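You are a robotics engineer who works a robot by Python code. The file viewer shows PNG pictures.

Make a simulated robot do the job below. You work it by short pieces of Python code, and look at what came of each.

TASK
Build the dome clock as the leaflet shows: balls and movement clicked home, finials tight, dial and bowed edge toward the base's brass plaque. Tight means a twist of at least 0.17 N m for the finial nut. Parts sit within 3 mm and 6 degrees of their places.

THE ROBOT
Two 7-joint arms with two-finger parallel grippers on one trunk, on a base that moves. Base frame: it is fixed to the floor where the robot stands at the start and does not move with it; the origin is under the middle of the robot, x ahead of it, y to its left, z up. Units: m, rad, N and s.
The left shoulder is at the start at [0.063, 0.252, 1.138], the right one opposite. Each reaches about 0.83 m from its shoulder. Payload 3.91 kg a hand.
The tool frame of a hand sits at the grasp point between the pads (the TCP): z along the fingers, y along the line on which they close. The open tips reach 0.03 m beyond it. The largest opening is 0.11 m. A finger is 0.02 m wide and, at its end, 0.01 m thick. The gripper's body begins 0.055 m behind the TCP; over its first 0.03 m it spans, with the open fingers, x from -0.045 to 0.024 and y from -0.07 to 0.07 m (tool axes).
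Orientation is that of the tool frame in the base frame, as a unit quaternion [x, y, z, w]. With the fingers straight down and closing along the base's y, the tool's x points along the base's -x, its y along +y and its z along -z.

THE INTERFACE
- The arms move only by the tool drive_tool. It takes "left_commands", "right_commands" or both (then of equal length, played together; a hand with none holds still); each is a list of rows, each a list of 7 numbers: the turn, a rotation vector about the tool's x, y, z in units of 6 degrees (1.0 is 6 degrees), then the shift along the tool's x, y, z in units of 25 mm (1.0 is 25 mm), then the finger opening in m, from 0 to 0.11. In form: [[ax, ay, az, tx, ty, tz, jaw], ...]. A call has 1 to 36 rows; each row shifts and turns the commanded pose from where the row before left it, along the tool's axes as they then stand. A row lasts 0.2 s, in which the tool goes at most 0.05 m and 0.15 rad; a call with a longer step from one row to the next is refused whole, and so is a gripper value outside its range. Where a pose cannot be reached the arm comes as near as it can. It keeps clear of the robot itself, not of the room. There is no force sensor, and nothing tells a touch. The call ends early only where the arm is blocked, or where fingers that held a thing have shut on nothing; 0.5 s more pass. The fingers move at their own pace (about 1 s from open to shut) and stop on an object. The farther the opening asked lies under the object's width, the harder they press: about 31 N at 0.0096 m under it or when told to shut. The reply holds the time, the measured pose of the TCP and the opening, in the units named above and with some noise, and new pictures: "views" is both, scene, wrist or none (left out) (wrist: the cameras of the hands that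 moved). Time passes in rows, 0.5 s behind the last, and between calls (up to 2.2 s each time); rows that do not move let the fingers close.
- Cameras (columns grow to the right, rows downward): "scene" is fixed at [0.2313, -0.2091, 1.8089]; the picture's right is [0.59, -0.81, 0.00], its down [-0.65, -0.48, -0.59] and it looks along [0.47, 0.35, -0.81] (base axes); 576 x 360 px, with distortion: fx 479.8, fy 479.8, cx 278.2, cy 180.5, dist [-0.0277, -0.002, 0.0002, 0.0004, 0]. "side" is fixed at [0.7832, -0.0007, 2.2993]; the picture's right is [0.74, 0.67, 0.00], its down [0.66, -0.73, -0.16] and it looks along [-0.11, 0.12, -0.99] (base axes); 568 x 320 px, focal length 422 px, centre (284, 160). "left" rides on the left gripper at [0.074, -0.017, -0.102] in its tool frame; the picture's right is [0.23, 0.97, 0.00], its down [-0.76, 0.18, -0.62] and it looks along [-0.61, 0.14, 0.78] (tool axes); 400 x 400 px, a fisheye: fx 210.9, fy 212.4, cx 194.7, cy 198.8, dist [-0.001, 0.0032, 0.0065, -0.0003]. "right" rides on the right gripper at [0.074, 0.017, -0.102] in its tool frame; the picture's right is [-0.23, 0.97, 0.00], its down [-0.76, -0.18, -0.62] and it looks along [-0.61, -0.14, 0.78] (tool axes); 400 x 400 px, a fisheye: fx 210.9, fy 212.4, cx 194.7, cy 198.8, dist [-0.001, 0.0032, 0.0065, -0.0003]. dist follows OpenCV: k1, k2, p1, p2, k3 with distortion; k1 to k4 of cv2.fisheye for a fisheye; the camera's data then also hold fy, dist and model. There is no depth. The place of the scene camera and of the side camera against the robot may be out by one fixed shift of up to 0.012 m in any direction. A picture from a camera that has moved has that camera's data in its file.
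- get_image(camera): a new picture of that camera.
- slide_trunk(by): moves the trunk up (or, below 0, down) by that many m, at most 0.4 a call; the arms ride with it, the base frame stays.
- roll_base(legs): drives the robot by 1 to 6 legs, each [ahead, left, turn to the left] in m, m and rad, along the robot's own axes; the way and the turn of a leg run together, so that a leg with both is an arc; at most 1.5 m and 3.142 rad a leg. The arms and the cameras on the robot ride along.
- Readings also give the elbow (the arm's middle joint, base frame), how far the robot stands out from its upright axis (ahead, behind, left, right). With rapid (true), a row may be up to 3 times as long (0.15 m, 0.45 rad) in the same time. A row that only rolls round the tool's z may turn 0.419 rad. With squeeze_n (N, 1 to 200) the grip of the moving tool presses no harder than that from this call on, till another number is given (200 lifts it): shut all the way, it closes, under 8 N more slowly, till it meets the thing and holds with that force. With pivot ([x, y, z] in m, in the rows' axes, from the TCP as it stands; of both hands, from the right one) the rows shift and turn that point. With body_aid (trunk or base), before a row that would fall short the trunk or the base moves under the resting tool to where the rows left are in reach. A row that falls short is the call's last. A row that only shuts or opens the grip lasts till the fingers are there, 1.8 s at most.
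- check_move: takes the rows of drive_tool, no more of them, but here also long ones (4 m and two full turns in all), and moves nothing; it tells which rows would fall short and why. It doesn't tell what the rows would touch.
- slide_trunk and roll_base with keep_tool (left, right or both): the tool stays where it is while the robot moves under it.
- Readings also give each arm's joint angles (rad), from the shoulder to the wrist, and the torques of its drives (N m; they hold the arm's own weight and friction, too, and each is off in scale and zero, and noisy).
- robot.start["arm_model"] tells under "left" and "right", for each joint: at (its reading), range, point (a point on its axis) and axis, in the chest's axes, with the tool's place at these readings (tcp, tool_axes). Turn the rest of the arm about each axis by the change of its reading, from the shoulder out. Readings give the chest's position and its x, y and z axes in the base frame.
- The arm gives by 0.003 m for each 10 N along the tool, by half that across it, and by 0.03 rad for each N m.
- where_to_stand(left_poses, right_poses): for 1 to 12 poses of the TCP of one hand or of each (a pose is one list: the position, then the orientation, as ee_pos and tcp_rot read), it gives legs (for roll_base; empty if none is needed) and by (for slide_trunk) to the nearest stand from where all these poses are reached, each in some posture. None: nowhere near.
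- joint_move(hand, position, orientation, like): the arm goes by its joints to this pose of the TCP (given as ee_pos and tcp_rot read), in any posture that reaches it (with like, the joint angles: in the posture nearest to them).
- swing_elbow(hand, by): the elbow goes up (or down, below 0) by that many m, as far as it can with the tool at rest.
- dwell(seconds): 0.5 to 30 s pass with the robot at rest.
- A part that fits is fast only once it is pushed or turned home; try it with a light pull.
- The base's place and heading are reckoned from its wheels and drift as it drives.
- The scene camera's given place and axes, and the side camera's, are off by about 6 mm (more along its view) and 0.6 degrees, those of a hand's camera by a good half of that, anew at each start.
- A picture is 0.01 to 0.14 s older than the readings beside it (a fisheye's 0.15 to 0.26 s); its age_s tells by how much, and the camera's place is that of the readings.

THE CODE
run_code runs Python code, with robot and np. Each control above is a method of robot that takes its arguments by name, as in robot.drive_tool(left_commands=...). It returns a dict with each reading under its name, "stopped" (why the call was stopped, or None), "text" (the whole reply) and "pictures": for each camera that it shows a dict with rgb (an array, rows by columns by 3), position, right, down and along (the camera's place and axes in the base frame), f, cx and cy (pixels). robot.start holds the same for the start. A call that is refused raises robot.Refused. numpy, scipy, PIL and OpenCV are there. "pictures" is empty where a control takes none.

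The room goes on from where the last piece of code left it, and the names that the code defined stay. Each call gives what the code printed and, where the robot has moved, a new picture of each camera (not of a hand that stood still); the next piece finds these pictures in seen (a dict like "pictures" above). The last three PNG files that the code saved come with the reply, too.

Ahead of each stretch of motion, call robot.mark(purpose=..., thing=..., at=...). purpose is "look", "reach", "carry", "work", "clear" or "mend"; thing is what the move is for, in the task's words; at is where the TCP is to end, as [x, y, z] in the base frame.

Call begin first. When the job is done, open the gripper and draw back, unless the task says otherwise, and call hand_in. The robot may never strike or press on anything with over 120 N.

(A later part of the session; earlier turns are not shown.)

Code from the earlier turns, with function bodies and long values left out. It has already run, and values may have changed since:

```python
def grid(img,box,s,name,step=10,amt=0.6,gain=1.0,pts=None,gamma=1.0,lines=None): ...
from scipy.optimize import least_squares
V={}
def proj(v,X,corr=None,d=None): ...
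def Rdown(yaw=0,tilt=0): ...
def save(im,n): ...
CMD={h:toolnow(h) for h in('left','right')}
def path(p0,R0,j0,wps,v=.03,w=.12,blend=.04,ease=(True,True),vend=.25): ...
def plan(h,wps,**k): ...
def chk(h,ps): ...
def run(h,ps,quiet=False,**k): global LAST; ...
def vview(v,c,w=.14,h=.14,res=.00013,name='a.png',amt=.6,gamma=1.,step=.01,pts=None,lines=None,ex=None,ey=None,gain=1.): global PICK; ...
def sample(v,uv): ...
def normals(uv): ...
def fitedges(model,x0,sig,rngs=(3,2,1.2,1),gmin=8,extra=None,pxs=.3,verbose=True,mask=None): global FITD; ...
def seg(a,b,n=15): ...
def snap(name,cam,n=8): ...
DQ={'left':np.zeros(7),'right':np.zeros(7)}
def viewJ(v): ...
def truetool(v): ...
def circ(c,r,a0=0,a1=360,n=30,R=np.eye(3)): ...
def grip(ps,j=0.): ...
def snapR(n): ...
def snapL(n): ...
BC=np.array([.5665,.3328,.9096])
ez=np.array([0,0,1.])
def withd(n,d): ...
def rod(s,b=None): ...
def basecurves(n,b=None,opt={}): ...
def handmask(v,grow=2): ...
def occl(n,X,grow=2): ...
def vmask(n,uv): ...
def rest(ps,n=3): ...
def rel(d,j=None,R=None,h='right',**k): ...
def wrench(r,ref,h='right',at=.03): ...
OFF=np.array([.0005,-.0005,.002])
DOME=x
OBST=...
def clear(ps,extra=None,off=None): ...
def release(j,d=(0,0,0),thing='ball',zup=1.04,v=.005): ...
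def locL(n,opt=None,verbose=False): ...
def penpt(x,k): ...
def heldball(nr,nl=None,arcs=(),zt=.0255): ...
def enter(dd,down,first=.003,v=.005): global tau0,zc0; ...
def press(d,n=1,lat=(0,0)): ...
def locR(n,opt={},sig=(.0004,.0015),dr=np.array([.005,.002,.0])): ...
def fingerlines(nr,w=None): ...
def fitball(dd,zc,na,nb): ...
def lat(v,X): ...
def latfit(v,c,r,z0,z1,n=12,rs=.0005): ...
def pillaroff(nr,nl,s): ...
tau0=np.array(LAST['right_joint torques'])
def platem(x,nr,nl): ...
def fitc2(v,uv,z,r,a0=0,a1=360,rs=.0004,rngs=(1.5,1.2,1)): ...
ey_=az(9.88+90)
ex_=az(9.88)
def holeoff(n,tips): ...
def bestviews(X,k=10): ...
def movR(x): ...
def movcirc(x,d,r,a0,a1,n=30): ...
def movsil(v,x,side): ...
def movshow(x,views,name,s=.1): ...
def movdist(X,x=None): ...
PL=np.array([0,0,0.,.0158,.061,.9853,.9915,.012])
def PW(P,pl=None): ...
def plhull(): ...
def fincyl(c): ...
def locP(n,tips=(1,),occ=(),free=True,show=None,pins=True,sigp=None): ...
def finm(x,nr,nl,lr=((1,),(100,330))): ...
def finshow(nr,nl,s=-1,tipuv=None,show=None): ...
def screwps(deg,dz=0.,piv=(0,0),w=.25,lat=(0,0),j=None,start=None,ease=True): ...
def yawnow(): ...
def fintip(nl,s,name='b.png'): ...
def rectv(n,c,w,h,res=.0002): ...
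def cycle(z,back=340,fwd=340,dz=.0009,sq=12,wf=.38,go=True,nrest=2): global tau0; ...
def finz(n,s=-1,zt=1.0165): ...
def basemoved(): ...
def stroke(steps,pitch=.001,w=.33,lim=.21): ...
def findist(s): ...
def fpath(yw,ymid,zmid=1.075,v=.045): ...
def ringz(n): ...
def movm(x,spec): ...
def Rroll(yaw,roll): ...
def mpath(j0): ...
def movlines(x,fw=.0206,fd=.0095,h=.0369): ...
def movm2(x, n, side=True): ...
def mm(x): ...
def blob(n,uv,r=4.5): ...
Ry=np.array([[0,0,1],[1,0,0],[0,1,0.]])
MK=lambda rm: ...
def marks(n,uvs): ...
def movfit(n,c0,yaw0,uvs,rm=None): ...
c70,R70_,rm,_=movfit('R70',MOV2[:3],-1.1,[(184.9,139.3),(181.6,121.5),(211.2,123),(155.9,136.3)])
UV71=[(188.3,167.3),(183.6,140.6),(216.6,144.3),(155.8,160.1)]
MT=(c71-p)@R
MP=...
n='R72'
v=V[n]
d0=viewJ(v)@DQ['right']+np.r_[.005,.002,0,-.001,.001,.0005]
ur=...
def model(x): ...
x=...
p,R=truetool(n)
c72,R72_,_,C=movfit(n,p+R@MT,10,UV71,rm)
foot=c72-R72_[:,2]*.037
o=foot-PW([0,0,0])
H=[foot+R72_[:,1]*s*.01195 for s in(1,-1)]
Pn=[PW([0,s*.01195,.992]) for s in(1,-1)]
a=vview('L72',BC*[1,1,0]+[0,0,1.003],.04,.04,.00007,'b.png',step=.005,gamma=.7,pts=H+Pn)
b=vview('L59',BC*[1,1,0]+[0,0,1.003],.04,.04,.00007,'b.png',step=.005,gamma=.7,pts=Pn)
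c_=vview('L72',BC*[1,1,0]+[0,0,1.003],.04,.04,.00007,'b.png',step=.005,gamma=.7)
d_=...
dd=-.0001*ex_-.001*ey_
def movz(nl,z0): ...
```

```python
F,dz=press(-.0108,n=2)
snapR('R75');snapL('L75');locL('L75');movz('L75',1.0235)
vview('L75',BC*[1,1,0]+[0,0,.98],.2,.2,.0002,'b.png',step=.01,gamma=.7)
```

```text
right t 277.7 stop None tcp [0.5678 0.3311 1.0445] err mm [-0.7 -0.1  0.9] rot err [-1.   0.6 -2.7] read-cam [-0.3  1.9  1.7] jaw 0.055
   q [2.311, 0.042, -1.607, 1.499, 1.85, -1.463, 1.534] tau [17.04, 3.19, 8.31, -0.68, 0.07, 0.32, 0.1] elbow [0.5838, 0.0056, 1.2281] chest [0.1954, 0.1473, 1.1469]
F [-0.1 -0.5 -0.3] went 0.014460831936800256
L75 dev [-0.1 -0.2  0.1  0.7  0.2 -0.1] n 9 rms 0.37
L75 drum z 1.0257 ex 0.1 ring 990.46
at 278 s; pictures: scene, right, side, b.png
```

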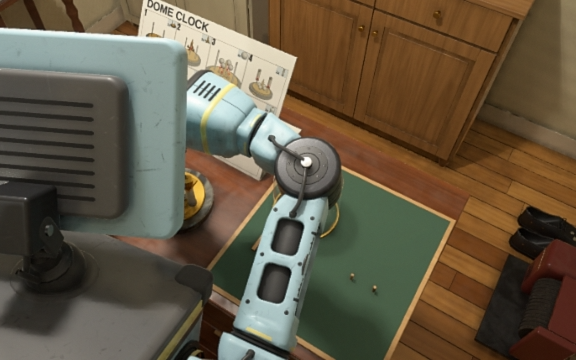

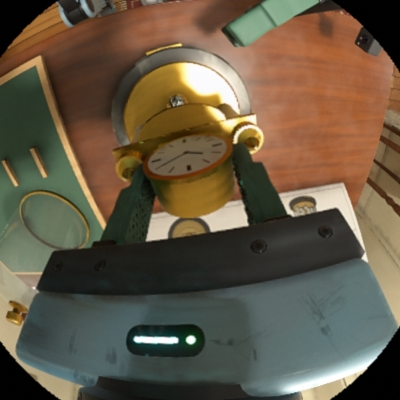

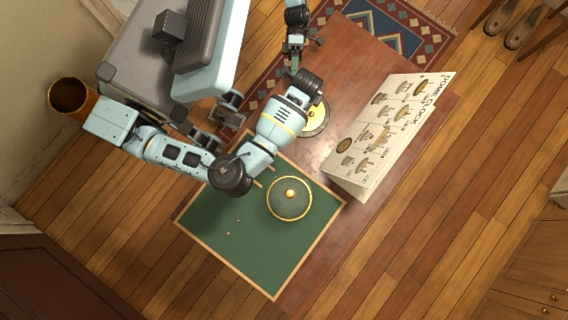

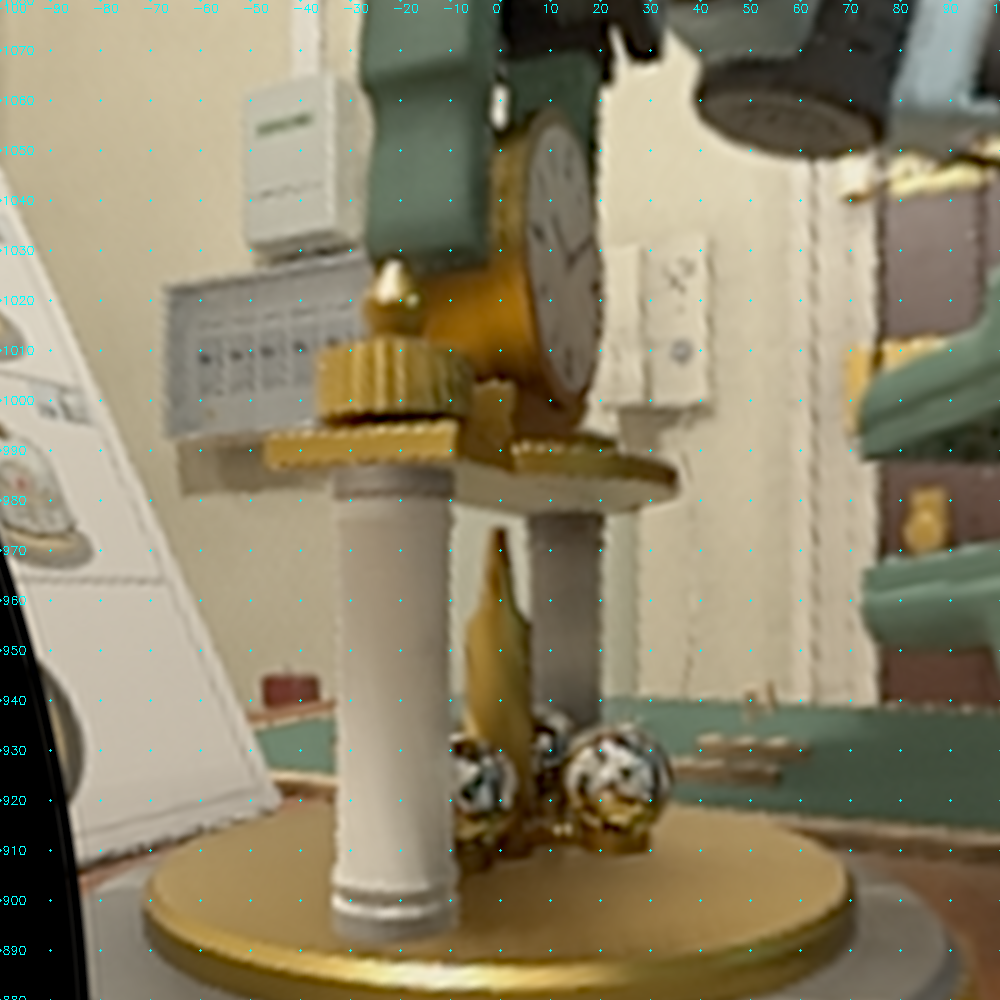

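```python
c,R=CMD['right'];c=c.copy()
robot.mark(purpose="work",thing="movement",at=list(c-ez*.0035))
d=-.0003*ex_
ps=[(c+ez*.005,R,0.),(c+ez*.011+d,R,0.),(c+ez*.011+d,R,0.),(c+ez*.007+d,R,0.),(c+ez*.003+d,R,0.),(c+d-ez*.001,R,0.)]
r=run('right',ps);F=wrench(r,tau0);print(F)
snapL('L76');locL('L76');x=movz('L76',1.025)
if F[2]<5 and x[1]<1.0275:
    F,dz=press(.0155,n=2)
    snapR('R77');snapL('L77');locL('L77');movz('L77',1.022)
    grid(V['R77']['f32'],(80,50,320,250),5,'a.png',step=20,gamma=.8)
    vview('L77',BC*[1,1,0]+[0,0,1.02],.11,.11,.00011,'b.png',step=.01,gamma=.7)
```

```text
right t 279.3 stop None tcp [0.5675 0.331  1.0433] err mm [-0.8 -0.1  0.8] rot err [-0.8  1.3 -3.5] read-cam [-1.5  1.2 -1.7] jaw 0.055
   q [2.304, 0.044, -1.606, 1.501, 1.845, -1.464, 1.538] tau [16.54, 3.03, 8.25, -0.64, 0.01, 0.34, 0.12] elbow [0.5864, 0.0042, 1.227] chest [0.1953, 0.1472, 1.1469]
[-0.3 -0.8  0.3]
L76 dev [ 0.2  0.2 -0.1  0.  -0.   0.1] n 9 rms 0.14
L76 drum z 1.0246 ex -0.3 ring 990.5
right t 281.2 stop None tcp [0.568  0.3313 1.0409] err mm [-0.3  0.1 13.8] rot err [13.4  6.  -3. ] read-cam [0.5 0.3 0.9] jaw 0.055
   q [2.293, 0.051, -1.6, 1.506, 1.834, -1.454, 1.534] tau [6.13, 0.22, -1.32, 1.85, 0.01, -0.09, 0.13] elbow [0.5861, 0.0025, 1.2231] chest [0.1941, 0.1468, 1.1468]
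F [ 0.1 -2.1 28.2] went 0.018053557967263156
L77 dev [-0.5 -0.7  0.2  0.   1.   0.5] n 9 rms 0.08
L77 drum z 1.0223 ex -0.0 ring 990.55
at 281 s; pictures: scene, right, side, a.png, b.png
```

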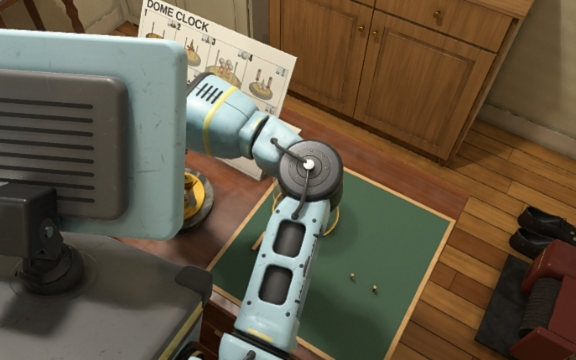

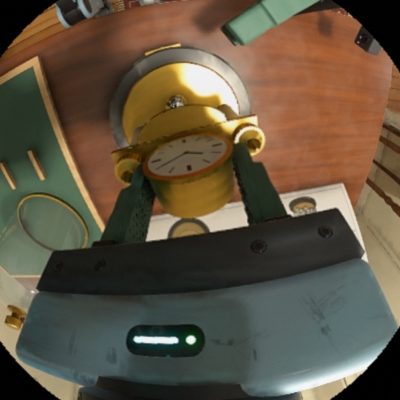

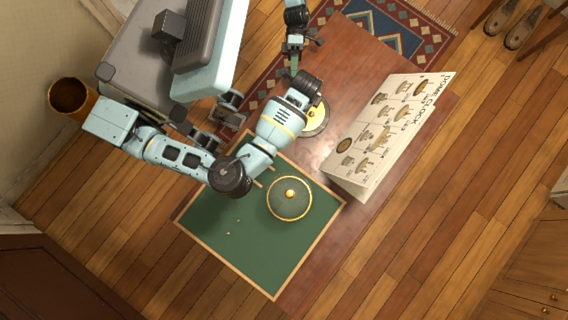

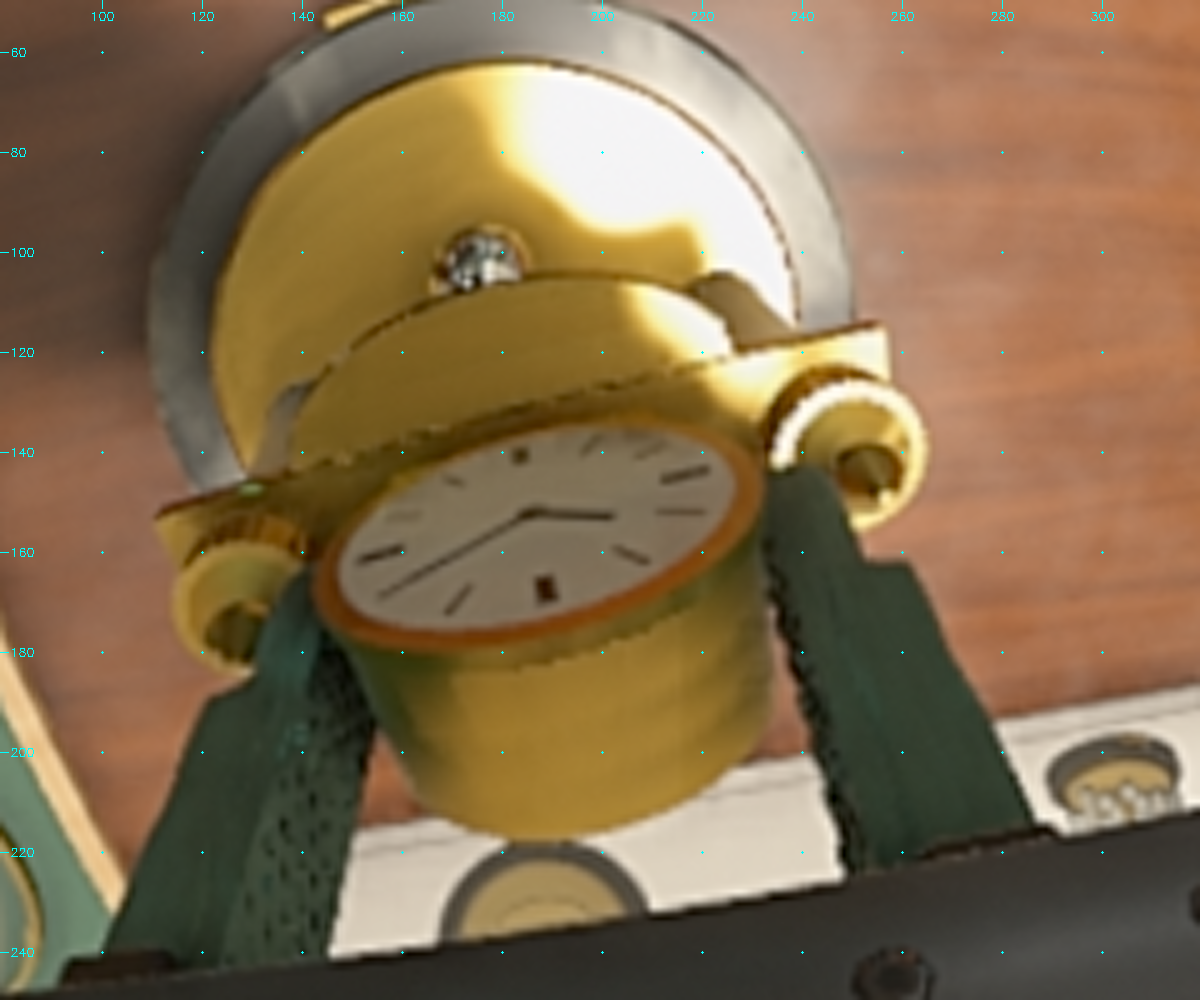

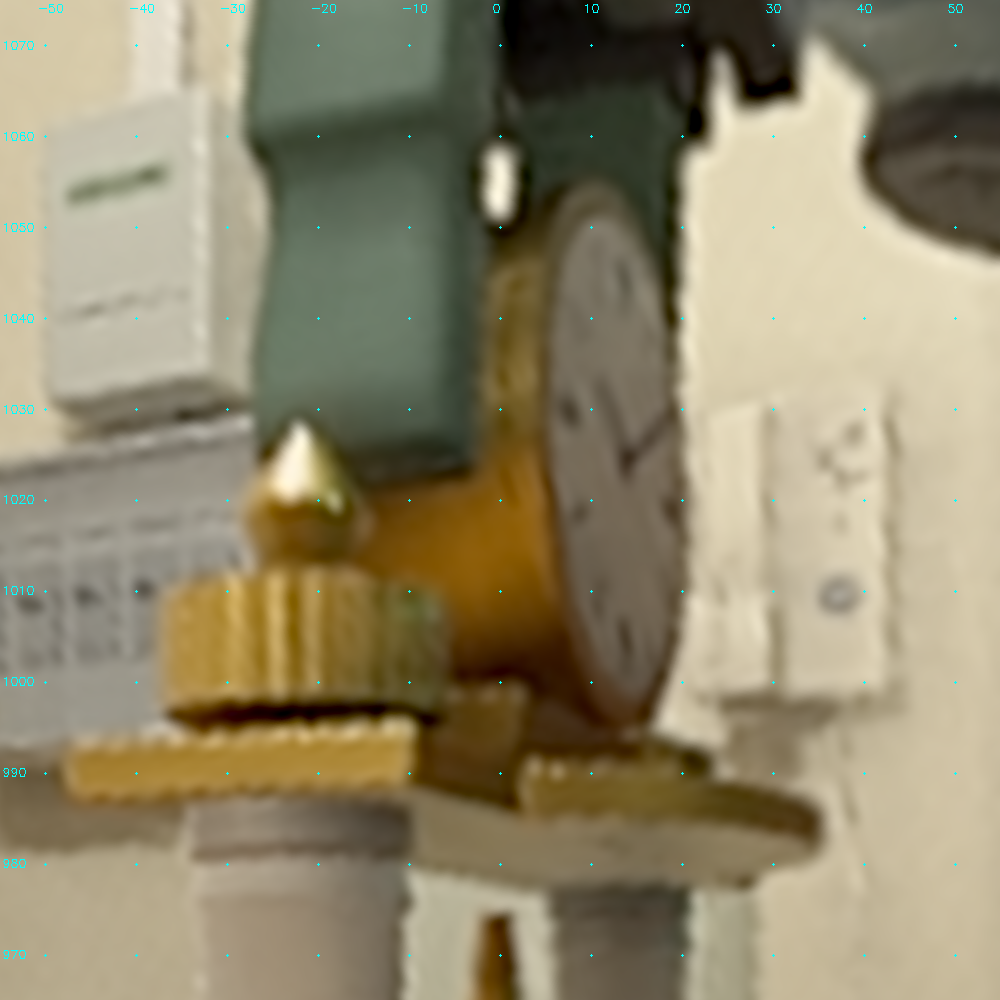

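```python
c,R=CMD['right'];c=c.copy();print(c)
ps=[(c*[1,1,0]+ez*z,R,0.) for z in(1.032,1.037,1.040,1.0413,1.0421)]
r=run('right',rest(ps,2));F=wrench(r,tau0);print(F)
snapR('R78');snapL('L78');locL('L78');movz('L78',1.023)
vview('L78',BC*[1,1,0]+[0,0,1.02],.11,.11,.00011,'b.png',step=.01,gamma=.7)
```

```text
[0.5683 0.3311 1.0271]
right t 282.7 stop None tcp [0.568  0.3313 1.0409] err mm [-0.3  0.2 -1.2] rot err [12.5  7.1 -2.8] read-cam [0.6 0.4 0.9] jaw 0.055
   q [2.292, 0.051, -1.597, 1.51, 1.833, -1.457, 1.538] tau [18.71, 3.61, 9.26, -2.0, -0.33, 0.42, 0.05] elbow [0.5861, 0.0025, 1.2231] chest [0.1957, 0.1464, 1.1473]
[-2.  -0.9 -3.7]
L78 dev [ 0.  -0.   0.5  0.6  0.2  0.5] n 9 rms 0.13
L78 drum z 1.0223 ex -0.1 ring 990.36
at 283 s; pictures: scene, side, b.png
```

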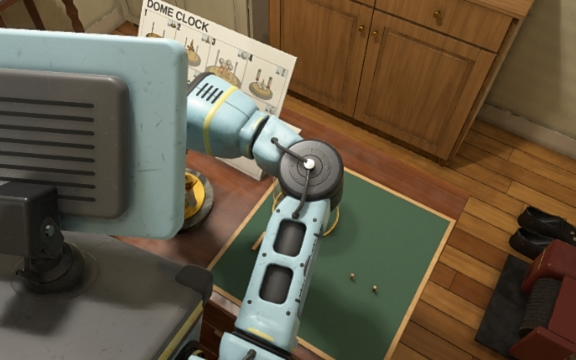

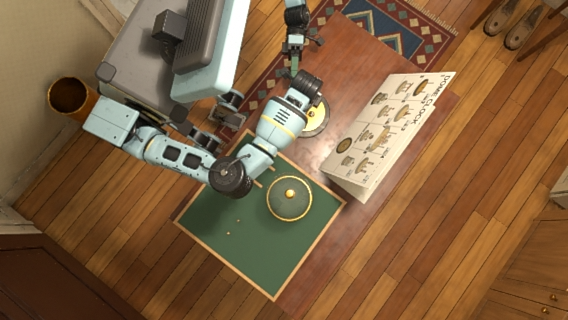

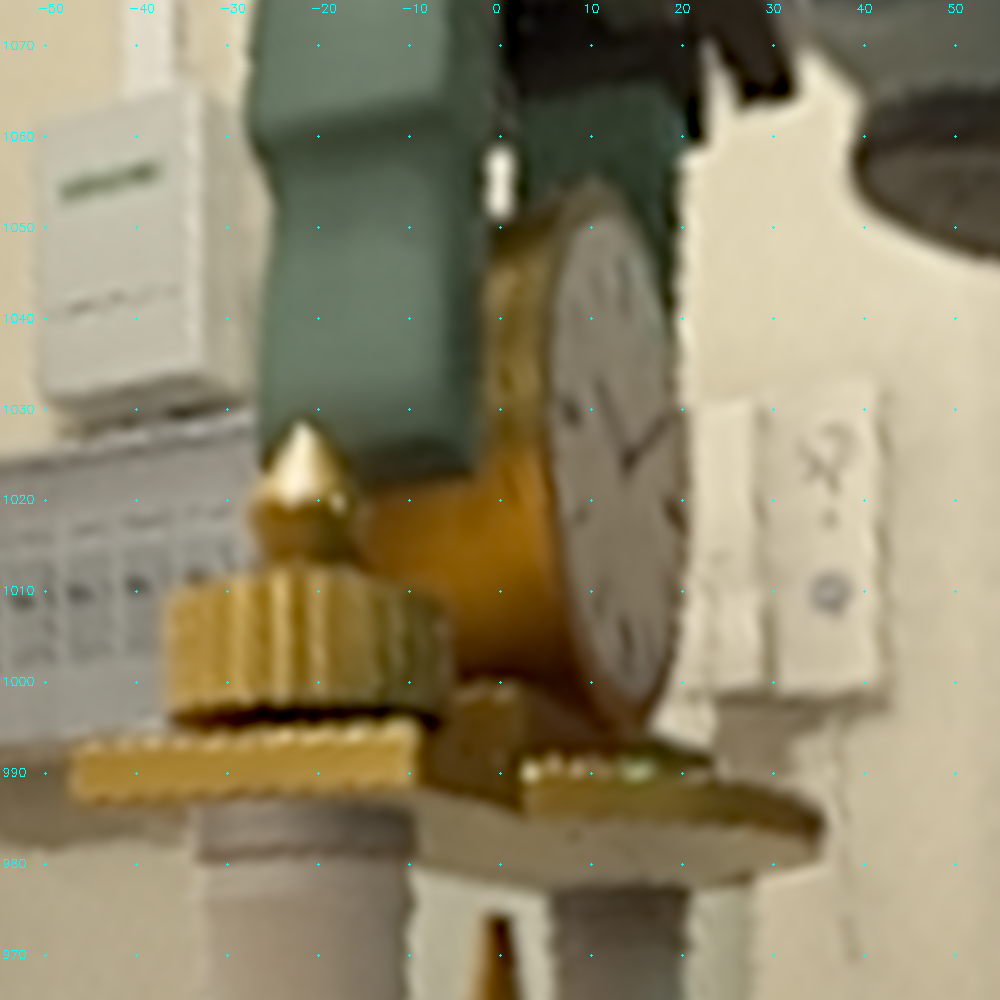

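```python
MOVF=np.r_[PW([0,0,1.0223]),10,.0285,.031];OBST['movF']=lambda X:movdist(X,MOVF)
KN=np.array([.7192,.0798,1.0823])
ims=[vview(n,KN-ez*.015,.06,.06,.00015,'a.png',step=.005,gamma=.7) for n in('L70','S6','R74')]
save(np.hstack(ims),'a.png')
c,R=CMD['right'];gk=KN*[1,1,0]+ez*1.0955-OFF;gd=BC*[1,1,0]+ez*(1.0955+.014)-OFF
for yw,ti in((10,0),(40,0),(70,0),(40,30)):
    Rk=Rdown(yw,ti);o=-Rk[:,2]*.021-ez*.021
    ps=path(c,R,.064,[(c+[0,-.004,.045],None,None),(np.array([.62,.25,1.155]),Rk,.055),(gk+o+ez*.06,Rk,.05),(gk+o+ez*.014,None,None)],v=.045,w=.148,blend=[.02,.06,.04,0],vend=.3)
    e=[(gk+o,Rk,0),(gk+o+ez*.09,Rk,0),(gk+o+ez*.185,Rk,0),((gk+gd)/2+o+ez*.178,Rk,0),(gd+o+ez*.171,Rk,0),(gd+o+ez*.1,Rk,0),(gd+o,Rk,0)]
    print(yw,ti,clear(ps),chk('right',ps+e))
```

```text
10 0 {'dome': 13, 'rodL': 39, 'rodR': 31, 'stem': 53, 'left': 81, 'leaf': 104, 'pilL': 54, 'pilR': 46, 'plate': 43, 'finR': 14, 'finL': 23, 'movF': 5} (18, "right hand would fall short: row 16 (row 16: the arm would meet the robot's body; short by 0.009 m and 0.0 rad; another posture of the arm reaches the last pose; with body_aid the robot looks for a place from which the rows are in reach)")
40 0 {'dome': 13, 'rodL': 39, 'rodR': 32, 'stem': 54, 'left': 81, 'leaf': 115, 'pilL': 54, 'pilR': 46, 'plate': 43, 'finR': 15, 'finL': 24, 'movF': 5} (19, "right hand would fall short: row 17 (row 17: the arm would meet the robot's body; short by 0.008 m and 0.0 rad; another posture of the arm reaches the last pose; with body_aid the robot looks for a place from which the rows are in reach)")
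70 0 {'dome': 13, 'rodL': 39, 'rodR': 31, 'stem': 53, 'left': 81, 'leaf': 113, 'pilL': 53, 'pilR': 45, 'plate': 43, 'finR': 14, 'finL': 23, 'movF': 5} (23, "right hand would fall short: row 21 (row 21: the arm would meet the robot's body; short by 0.008 m and 0.0 rad; another posture of the arm reaches the last pose; with body_aid the robot looks for a place from which the rows are in reach)")
40 30 {'dome': 13, 'rodL': 38, 'rodR': 31, 'stem': 53, 'left': 80, 'leaf': 117, 'pilL': 53, 'pilR': 45, 'plate': 42, 'finR': 14, 'finL': 22, 'movF': 5} (21, 'every row is in reach')
at 283 s; pictures: scene, side, a.png
```

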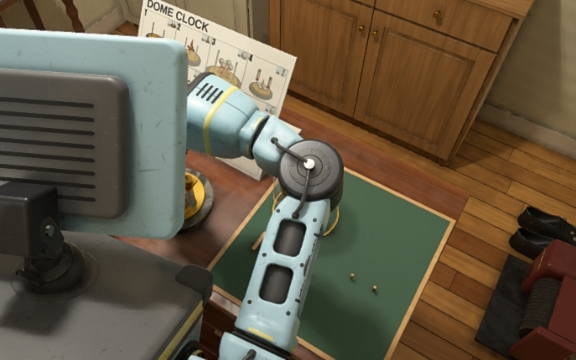

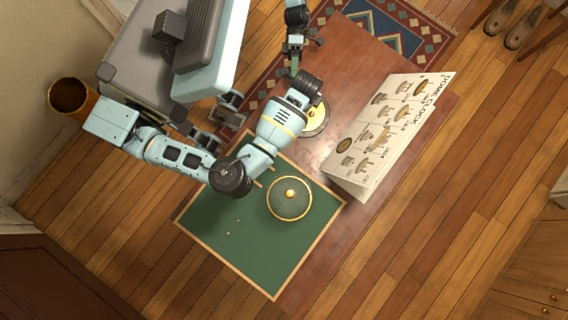

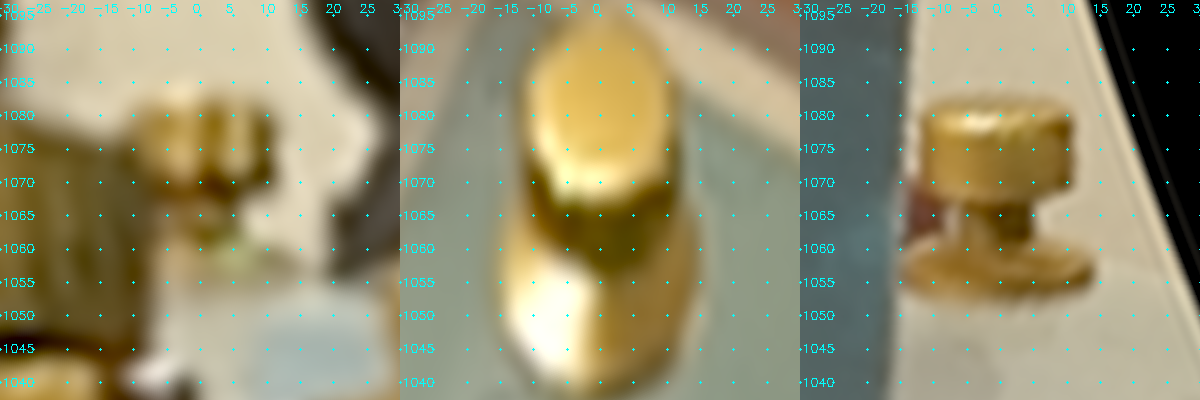

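```python
for yw,ti in((40,-10),(10,-10),(40,15),(40,20),(40,30),(60,15),(60,25),(80,15),(80,25),(100,15)):
    Rk=Rdown(yw,ti);o=-Rk[:,2]*.021-ez*.021;out=[]
    ps=path(c,R,.064,[(c+[0,-.004,.045],None,None),(np.array([.62,.25,1.155]),Rk,.055),(gk+o+ez*.06,Rk,.05),(gk+o+ez*.014,None,None)],v=.045,w=.148,blend=[.02,.06,.04,0],vend=.3)
    for m in(0,.01,.02):
        mv=np.array([-m,0,m/2])
        e=[(gk+o,Rk,0),(gk+o+ez*.09,Rk,0),(gk+o+ez*.185,Rk,0),((gk+gd)/2+o+ez*.178,Rk,0),(gd+o+ez*.171+mv,Rk,0),(gd+o+ez*.1+mv,Rk,0),(gd+o+mv,Rk,0)]
        t=chk('right',ps+e)[1];out.append('ok' if 'every' in t else t[28:95])
    print(yw,ti,out)
```

```text
40 -10 [" row 18, 19, 20 (row 18: the arm would meet the robot's body; short", " row 18, 19 (row 18: the arm would meet the robot's body; short by ", " row 18, 19 (row 18: the arm would meet the robot's body; short by "]
10 -10 [" row 16, 17 (row 16: the arm would meet the robot's body; short by ", " row 16, 17 (row 16: the arm would meet the robot's body; short by ", " row 16, 17 (row 16: the arm would meet the robot's body; short by "]
40 15 ['ok', 'ok', 'ok']
40 20 ['ok', 'ok', 'ok']
40 30 ['ok', 'ok', " row 19 (row 19: the arm would meet the robot's body; short by 0.07"]
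60 15 ['ok', 'ok', 'ok']
60 25 ['ok', 'ok', 'ok']
80 15 ['ok', 'ok', 'ok']
80 25 ['ok', 'ok', 'ok']
100 15 ['ok', 'ok', 'ok']
at 283 s; pictures: scene, side
```

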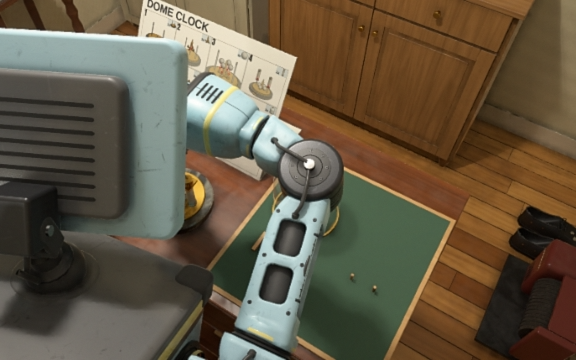

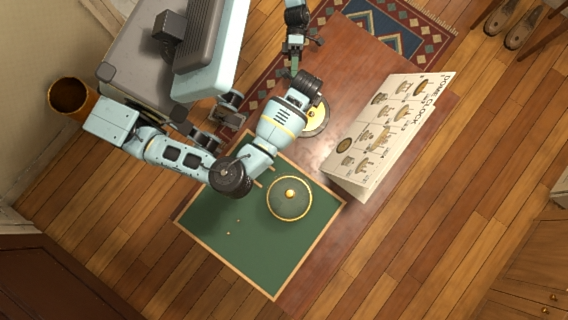

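```python
release(.063,d=(0,0,-.0018),thing='movement',zup=1.09)
c,R=CMD['right'];Rk=Rdown(45,15);ok_=-Rk[:,2]*.021-ez*.021
ps=plan('right',[(c+[0,-.002,.045],None,None),(np.array([.62,.25,1.15]),Rk,.055),(gk+ok_+ez*.055,Rk,.05),(gk+ok_+ez*.016,None,None)],v=.045,w=.148,blend=[.015,.06,.035,0],vend=.3)
print(clear(ps),chk('right',ps))
robot.mark(purpose="reach",thing="dome",at=list(gk+ok_))
r=run('right',rest(ps,2))
snapR('R79');snapL('L79');locL('L79');movz('L79',1.0225);snap('S8','scene');snap('D8','side')
grid(V['R79']['f32'],(80,0,320,230),4,'a.png',step=20,gamma=.8,lines=[proj('R79',circ(KN,.011)),proj('R79',circ(DOME[[0,1,3]],DOME[2],0,360,90))])
vview('L79',BC*[1,1,0]+[0,0,.97],.2,.2,.0002,'b.png',step=.01,gamma=.7)
grid(V['D8']['f32'],(270,75,340,145),12,'c.png')
```

```text
{'dome': 13, 'rodL': 37, 'rodR': 30, 'stem': 52, 'left': 80, 'leaf': 120, 'pilL': 52, 'pilR': 44, 'plate': 41, 'finR': 13, 'finL': 21, 'movF': 3} (13, 'every row is in reach')
right t 286.8 stop None tcp [0.7166 0.0774 1.1071] err mm [ 1.7  0.9 -1.7] rot err [-2.7  0.1 -1.2] read-cam [0.4 0.6 0. ] jaw 0.0518
   q [2.32, 0.778, -1.491, 1.772, 1.703, -1.571, 0.489] tau [15.8, -0.86, 7.65, -0.53, -0.05, 0.33, 0.09] elbow [0.5688, -0.2343, 1.2155] chest [0.1963, 0.147, 1.1468]
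L79 dev [-0.3 -0.1 -0.4  0.1 -0.  -0.2] n 9 rms 0.12
L79 drum z 1.0223 ex -0.1 ring 990.59
at 287 s; pictures: scene, right, side, a.png, b.png, c.png
```

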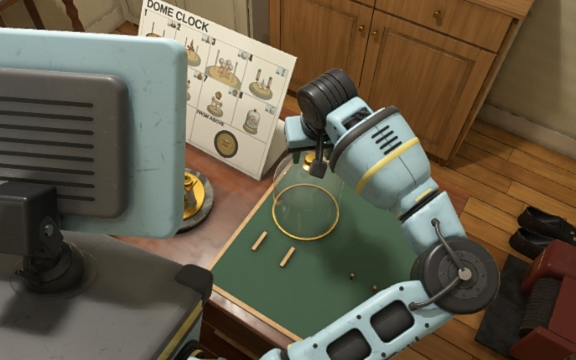

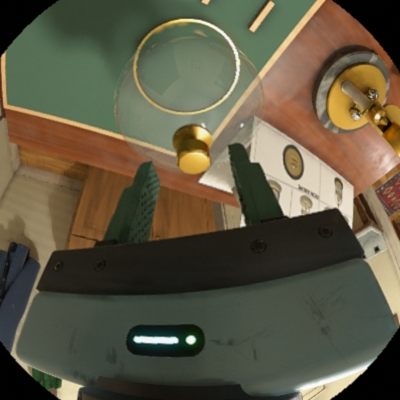

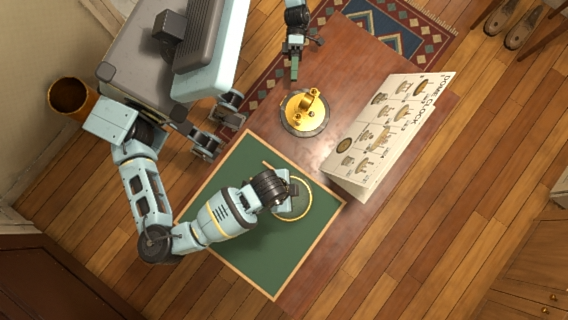

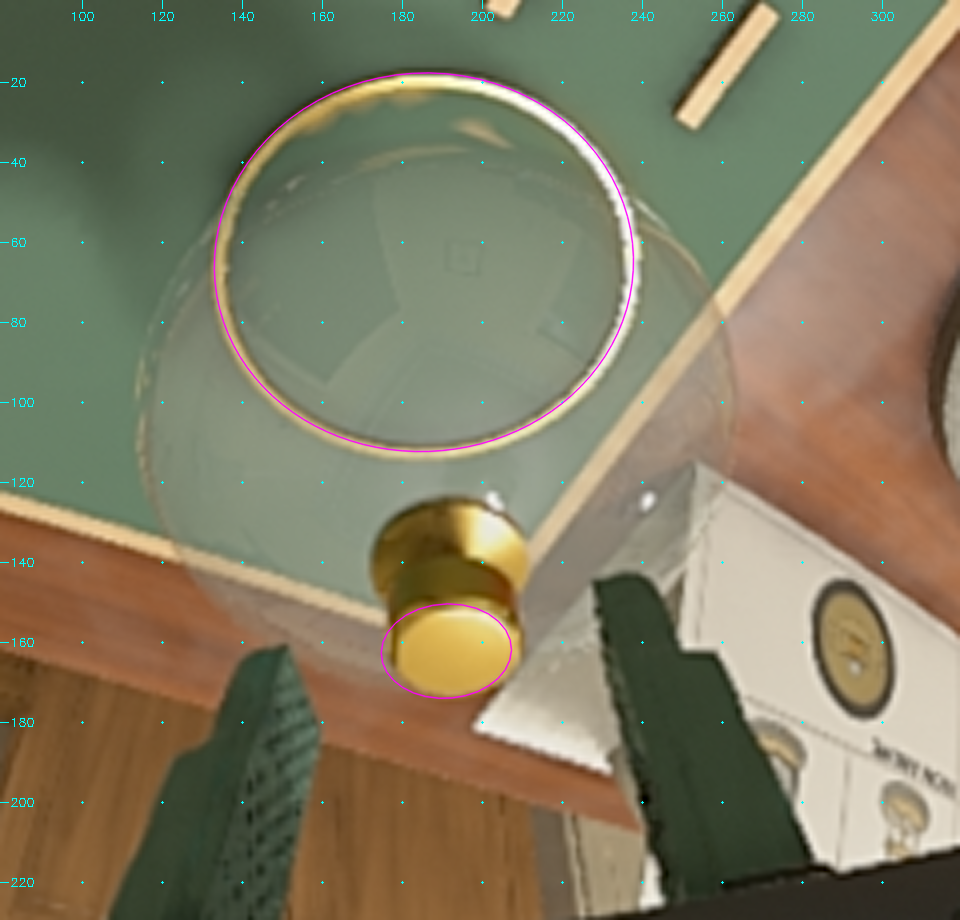

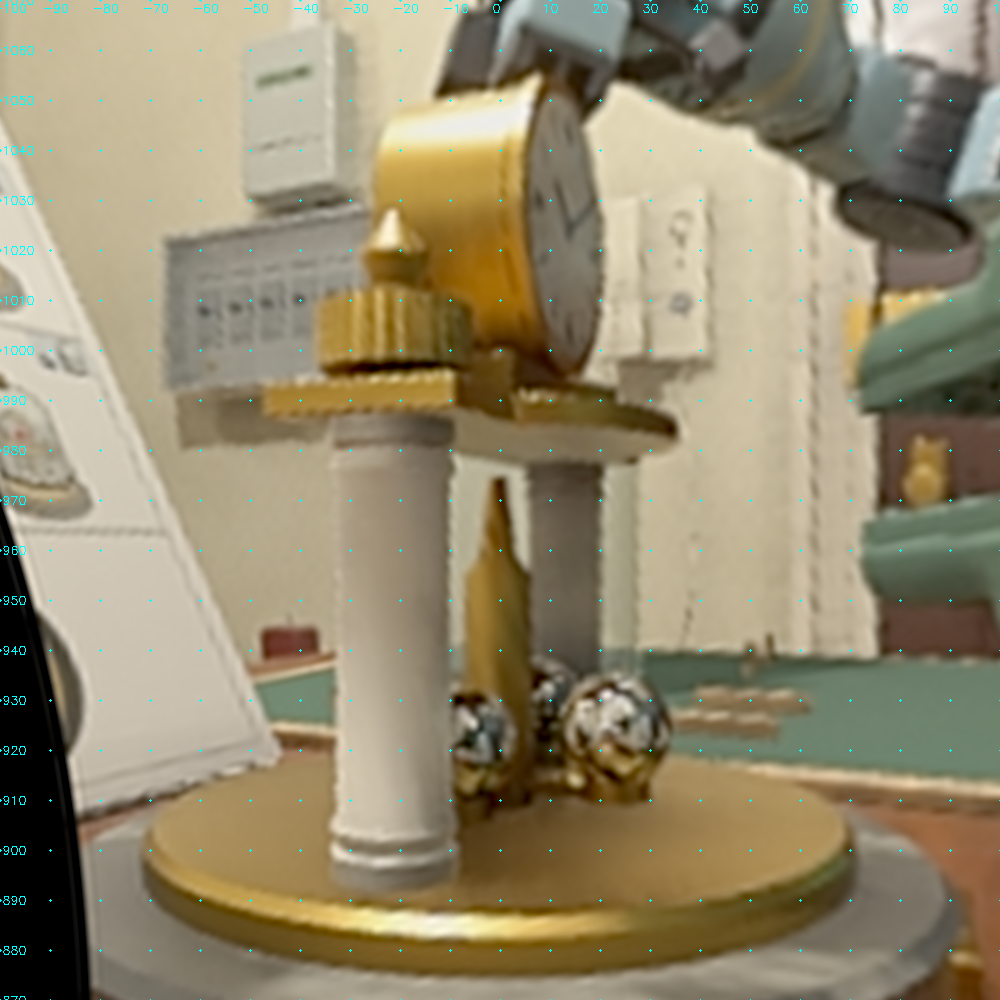

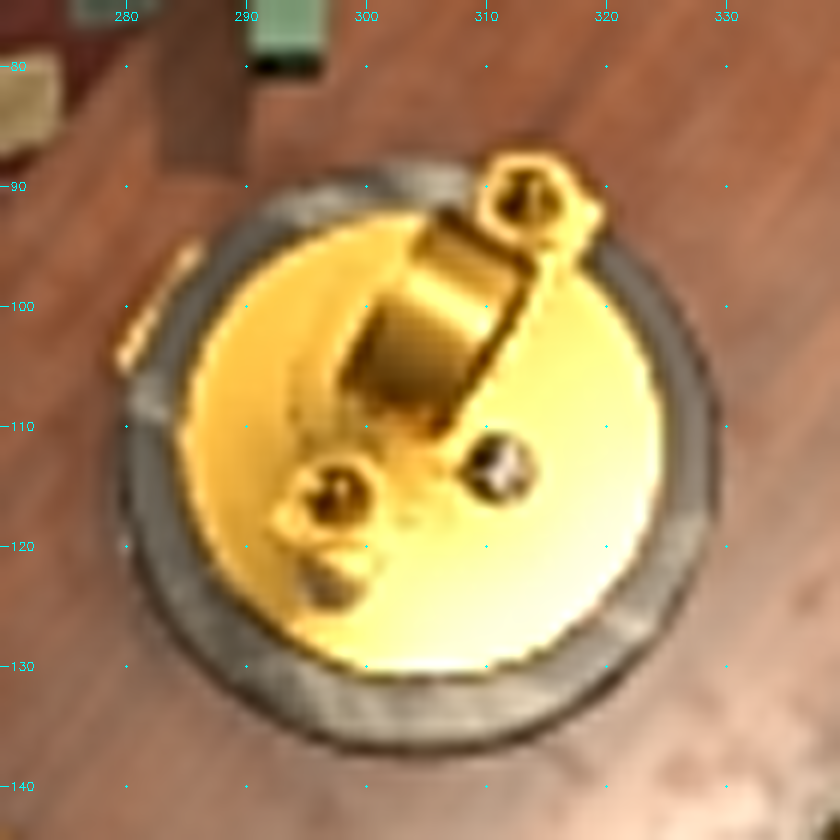

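```python
n='R79';p,R=truetool(n)
k_,r_,u_=fitc2(n,(193.3,161.5),1.0815,.0108,rngs=(1.5,1.2,1));print(k_,r_,u_)
g=k_*[1,1,0]+ez*1.0745;o=(g-p)@R;d=R@(o-[0,-.0003,.0205]);print(o,d)
assert np.linalg.norm(d[:2])<.006 and -.02<d[2]<-.01
robot.mark(purpose="reach",thing="dome",at=list(CMD['right'][0]+d))
r=run('right',grip(rel(d,j=.036,v=.008)));tauD=np.array(r['right_joint torques'])
snapR('R80');snapL('L80');locL('L80')
grid(V['R80']['f32'],(100,0,290,210),5,'a.png',step=20,gamma=.8)
vview('L80',KN,.1,.1,.0002,'b.png',step=.01,gamma=.7)
```

```text
[0.7181 0.0809 1.0815] 0.01147198753637406 [193.3358 161.6397]
[0.0063 0.0018 0.0348] [-0.003  -0.0002 -0.0154]
right t 288.4 stop None tcp [0.7123 0.0753 1.0923] err mm [ 0.5 -1.  -1. ] rot err [ 0.8  2.2 -0.1] read-cam [0.4 2.2 0.2] jaw 0.0227
   q [2.309, 0.792, -1.518, 1.805, 1.695, -1.532, 0.504] tau [15.91, -0.15, 8.12, -0.34, -0.08, 0.56, 0.07] elbow [0.5693, -0.2414, 1.2093] chest [0.1963, 0.1468, 1.1472]
L80 dev [-0.4 -0.1 -0.5  0.1 -0.1 -0.1] n 9 rms 0.09
at 288 s; pictures: scene, right, side, a.png, b.png
```

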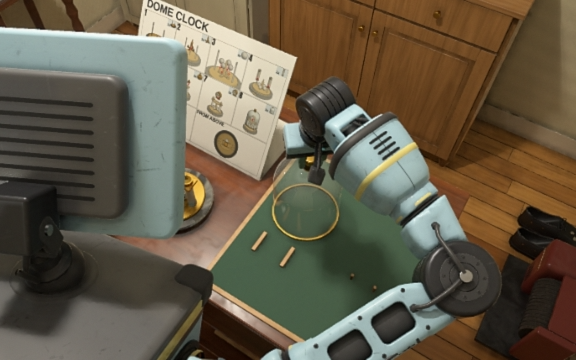

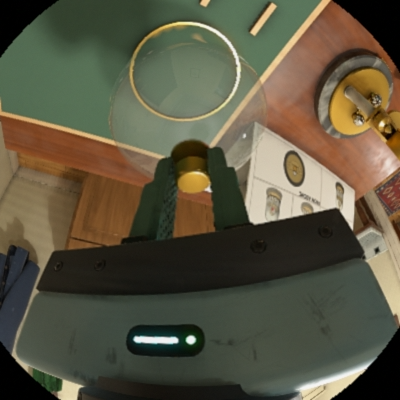

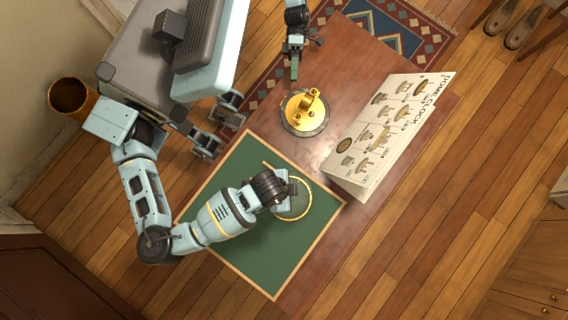

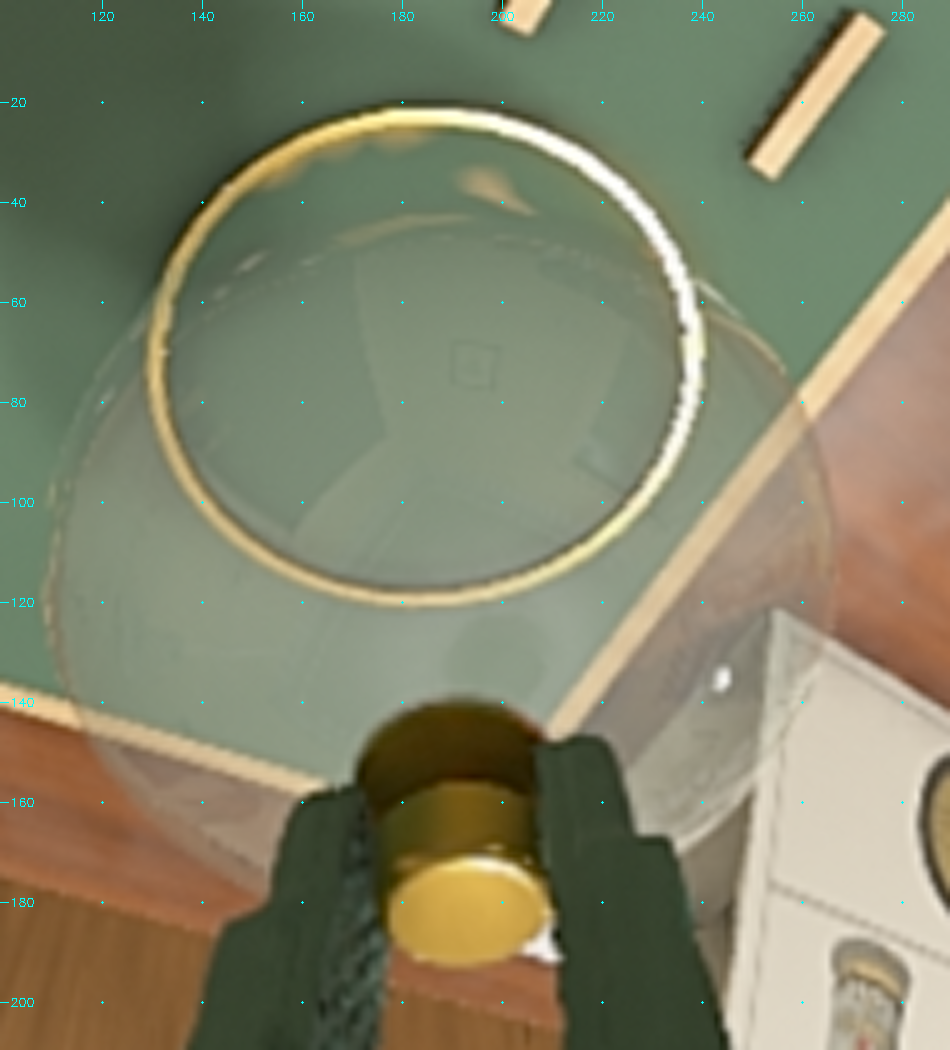

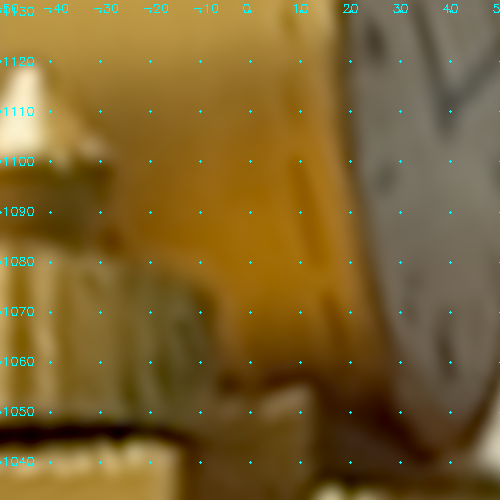

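```python
n='R80';p,R=truetool(n)
def ringfit(n,c0,r=.0725,a0=0,a1=357,free_z=False):
    # centre line of the bright ring
    c=np.array(c0,float);v=V[n]
    for it,rg in enumerate((4,3,2.5)):
        uv=proj(n,circ(c,r,a0,a1,120));nr=normals(uv);t=np.arange(-rg,rg+.01,.1)
        S=sample(v,uv[:,None]+t[None,:,None]*nr[:,None])[:,:,0];w=np.maximum(S-(S.max(1)*.6+S.min(1)*.4)[:,None],0);e=uv+nr*((w*t).sum(1)/w.sum(1))[:,None]
        f=lambda x:((proj(n,circ([x[0],x[1],x[2] if free_z else c[2]],r if free_z else x[2],a0,a1,120))-e)*nr).sum(1)
        s=least_squares(f,[c[0],c[1],c[2] if free_z else r],loss='soft_l1',f_scale=.3,x_scale=.001);c[:2]=s.x[:2]
        if free_z:c[2]=s.x[2]
        else:r=s.x[2]
    return c,r,s.fun.std()
print(ringfit('R79',[.7194,.0799,.8905]));rc,RR_,_=ringfit(n,[.7194,.0799,.8905]);print(rc,RR_,_)
k_,r_,u_=fitc2(n,(193,181.5),1.0815,.0108,rngs=(1.5,1.2,1));print(k_,r_)
DT=(rc-ez*.004-p)@R;DR=R.T
DP=np.vstack([circ([0,0,z],r,0,355,72) for z,r in((0,.076),(0,.069),(.04,.072),(.08,.072),(.115,.072),(.14,.062))])@DR.T+DT
OBST.pop('dome',None)
c=CMD['right'][0].copy();gd=c+(BC-rc)*[1,1,0]+ez*.0145;print(gd)
ps=plan('right',[(c+ez*.195,None,None),(gd*[1,1,0]+ez*(c[2]+.192),None,None),(gd*[1,1,0]+ez*(c[2]+.138),None,None)],v=.034,blend=[.085,.025],vend=.25)
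print(clear(ps,DP),chk('right',ps))
```

```text
(array([0.7203, 0.0813, 0.8905]), np.float64(0.07266684307393718), np.float64(0.14682296422966742))
[0.7192 0.0792 0.8905] 0.07289286577277222 0.1545385453342596
[0.7181 0.0807 1.0815] 0.010479831231765494
[0.5591 0.3298 1.1078]
{'rodL': 28, 'rodR': 28, 'stem': 64, 'left': 40, 'leaf': 55, 'pilL': 42, 'pilR': 42, 'plate': 40, 'finR': 20, 'finL': 19, 'movF': 29} (18, 'every row is in reach')
at 288 s; pictures: scene, side
```

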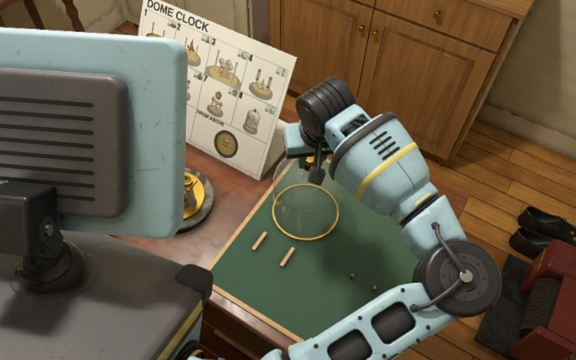

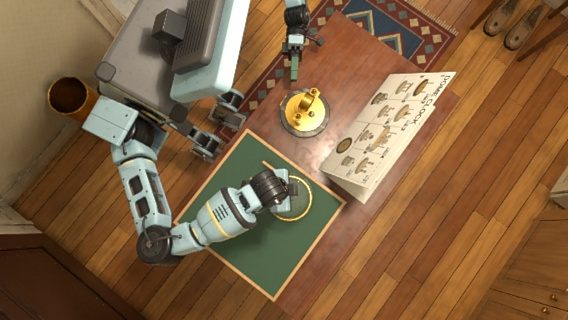

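```python
robot.mark(purpose="carry",thing="dome",at=list(gd))
r=run('right',rest(ps,3))
snapR('R81');snapL('L81');locL('L81')
n='R81';p,R=truetool(n);rc=p+R@DT+ez*.004;print(rc)
grid(V[n]['f32'],(100,0,290,210),5,'a.png',step=20,gamma=.8,lines=[proj(n,circ(rc,RR_,0,360,90))]+[c[1] for c in basecurves(n,None,dict(rods=(),tips=()))])
vview('L81',BC*[1,1,0]+[0,0,1.03],.22,.22,.00022,'b.png',step=.01,gamma=.8,lines=[circ(rc,RR_,0,360,90)])
```

```text
right t 292.9 stop None tcp [0.5574 0.3289 1.2319] err mm [-1.8 -0.9  0.6] rot err [ 2.4  1.8 -0.3] read-cam [ 0.   2.  -0.3] jaw 0.0227
   q [2.601, 0.016, -1.403, 1.358, 1.894, -1.672, 0.899] tau [15.65, 5.93, 7.0, -2.44, -0.36, 0.49, 0.01] elbow [0.5426, 0.0015, 1.32] chest [0.1964, 0.147, 1.1467]
L81 dev [-0.3 -0.8 -0.   0.3 -0.1 -0.2] n 9 rms 0.17
[0.5629 0.3333 1.0297]
at 293 s; pictures: scene, right, side, a.png, b.png
```

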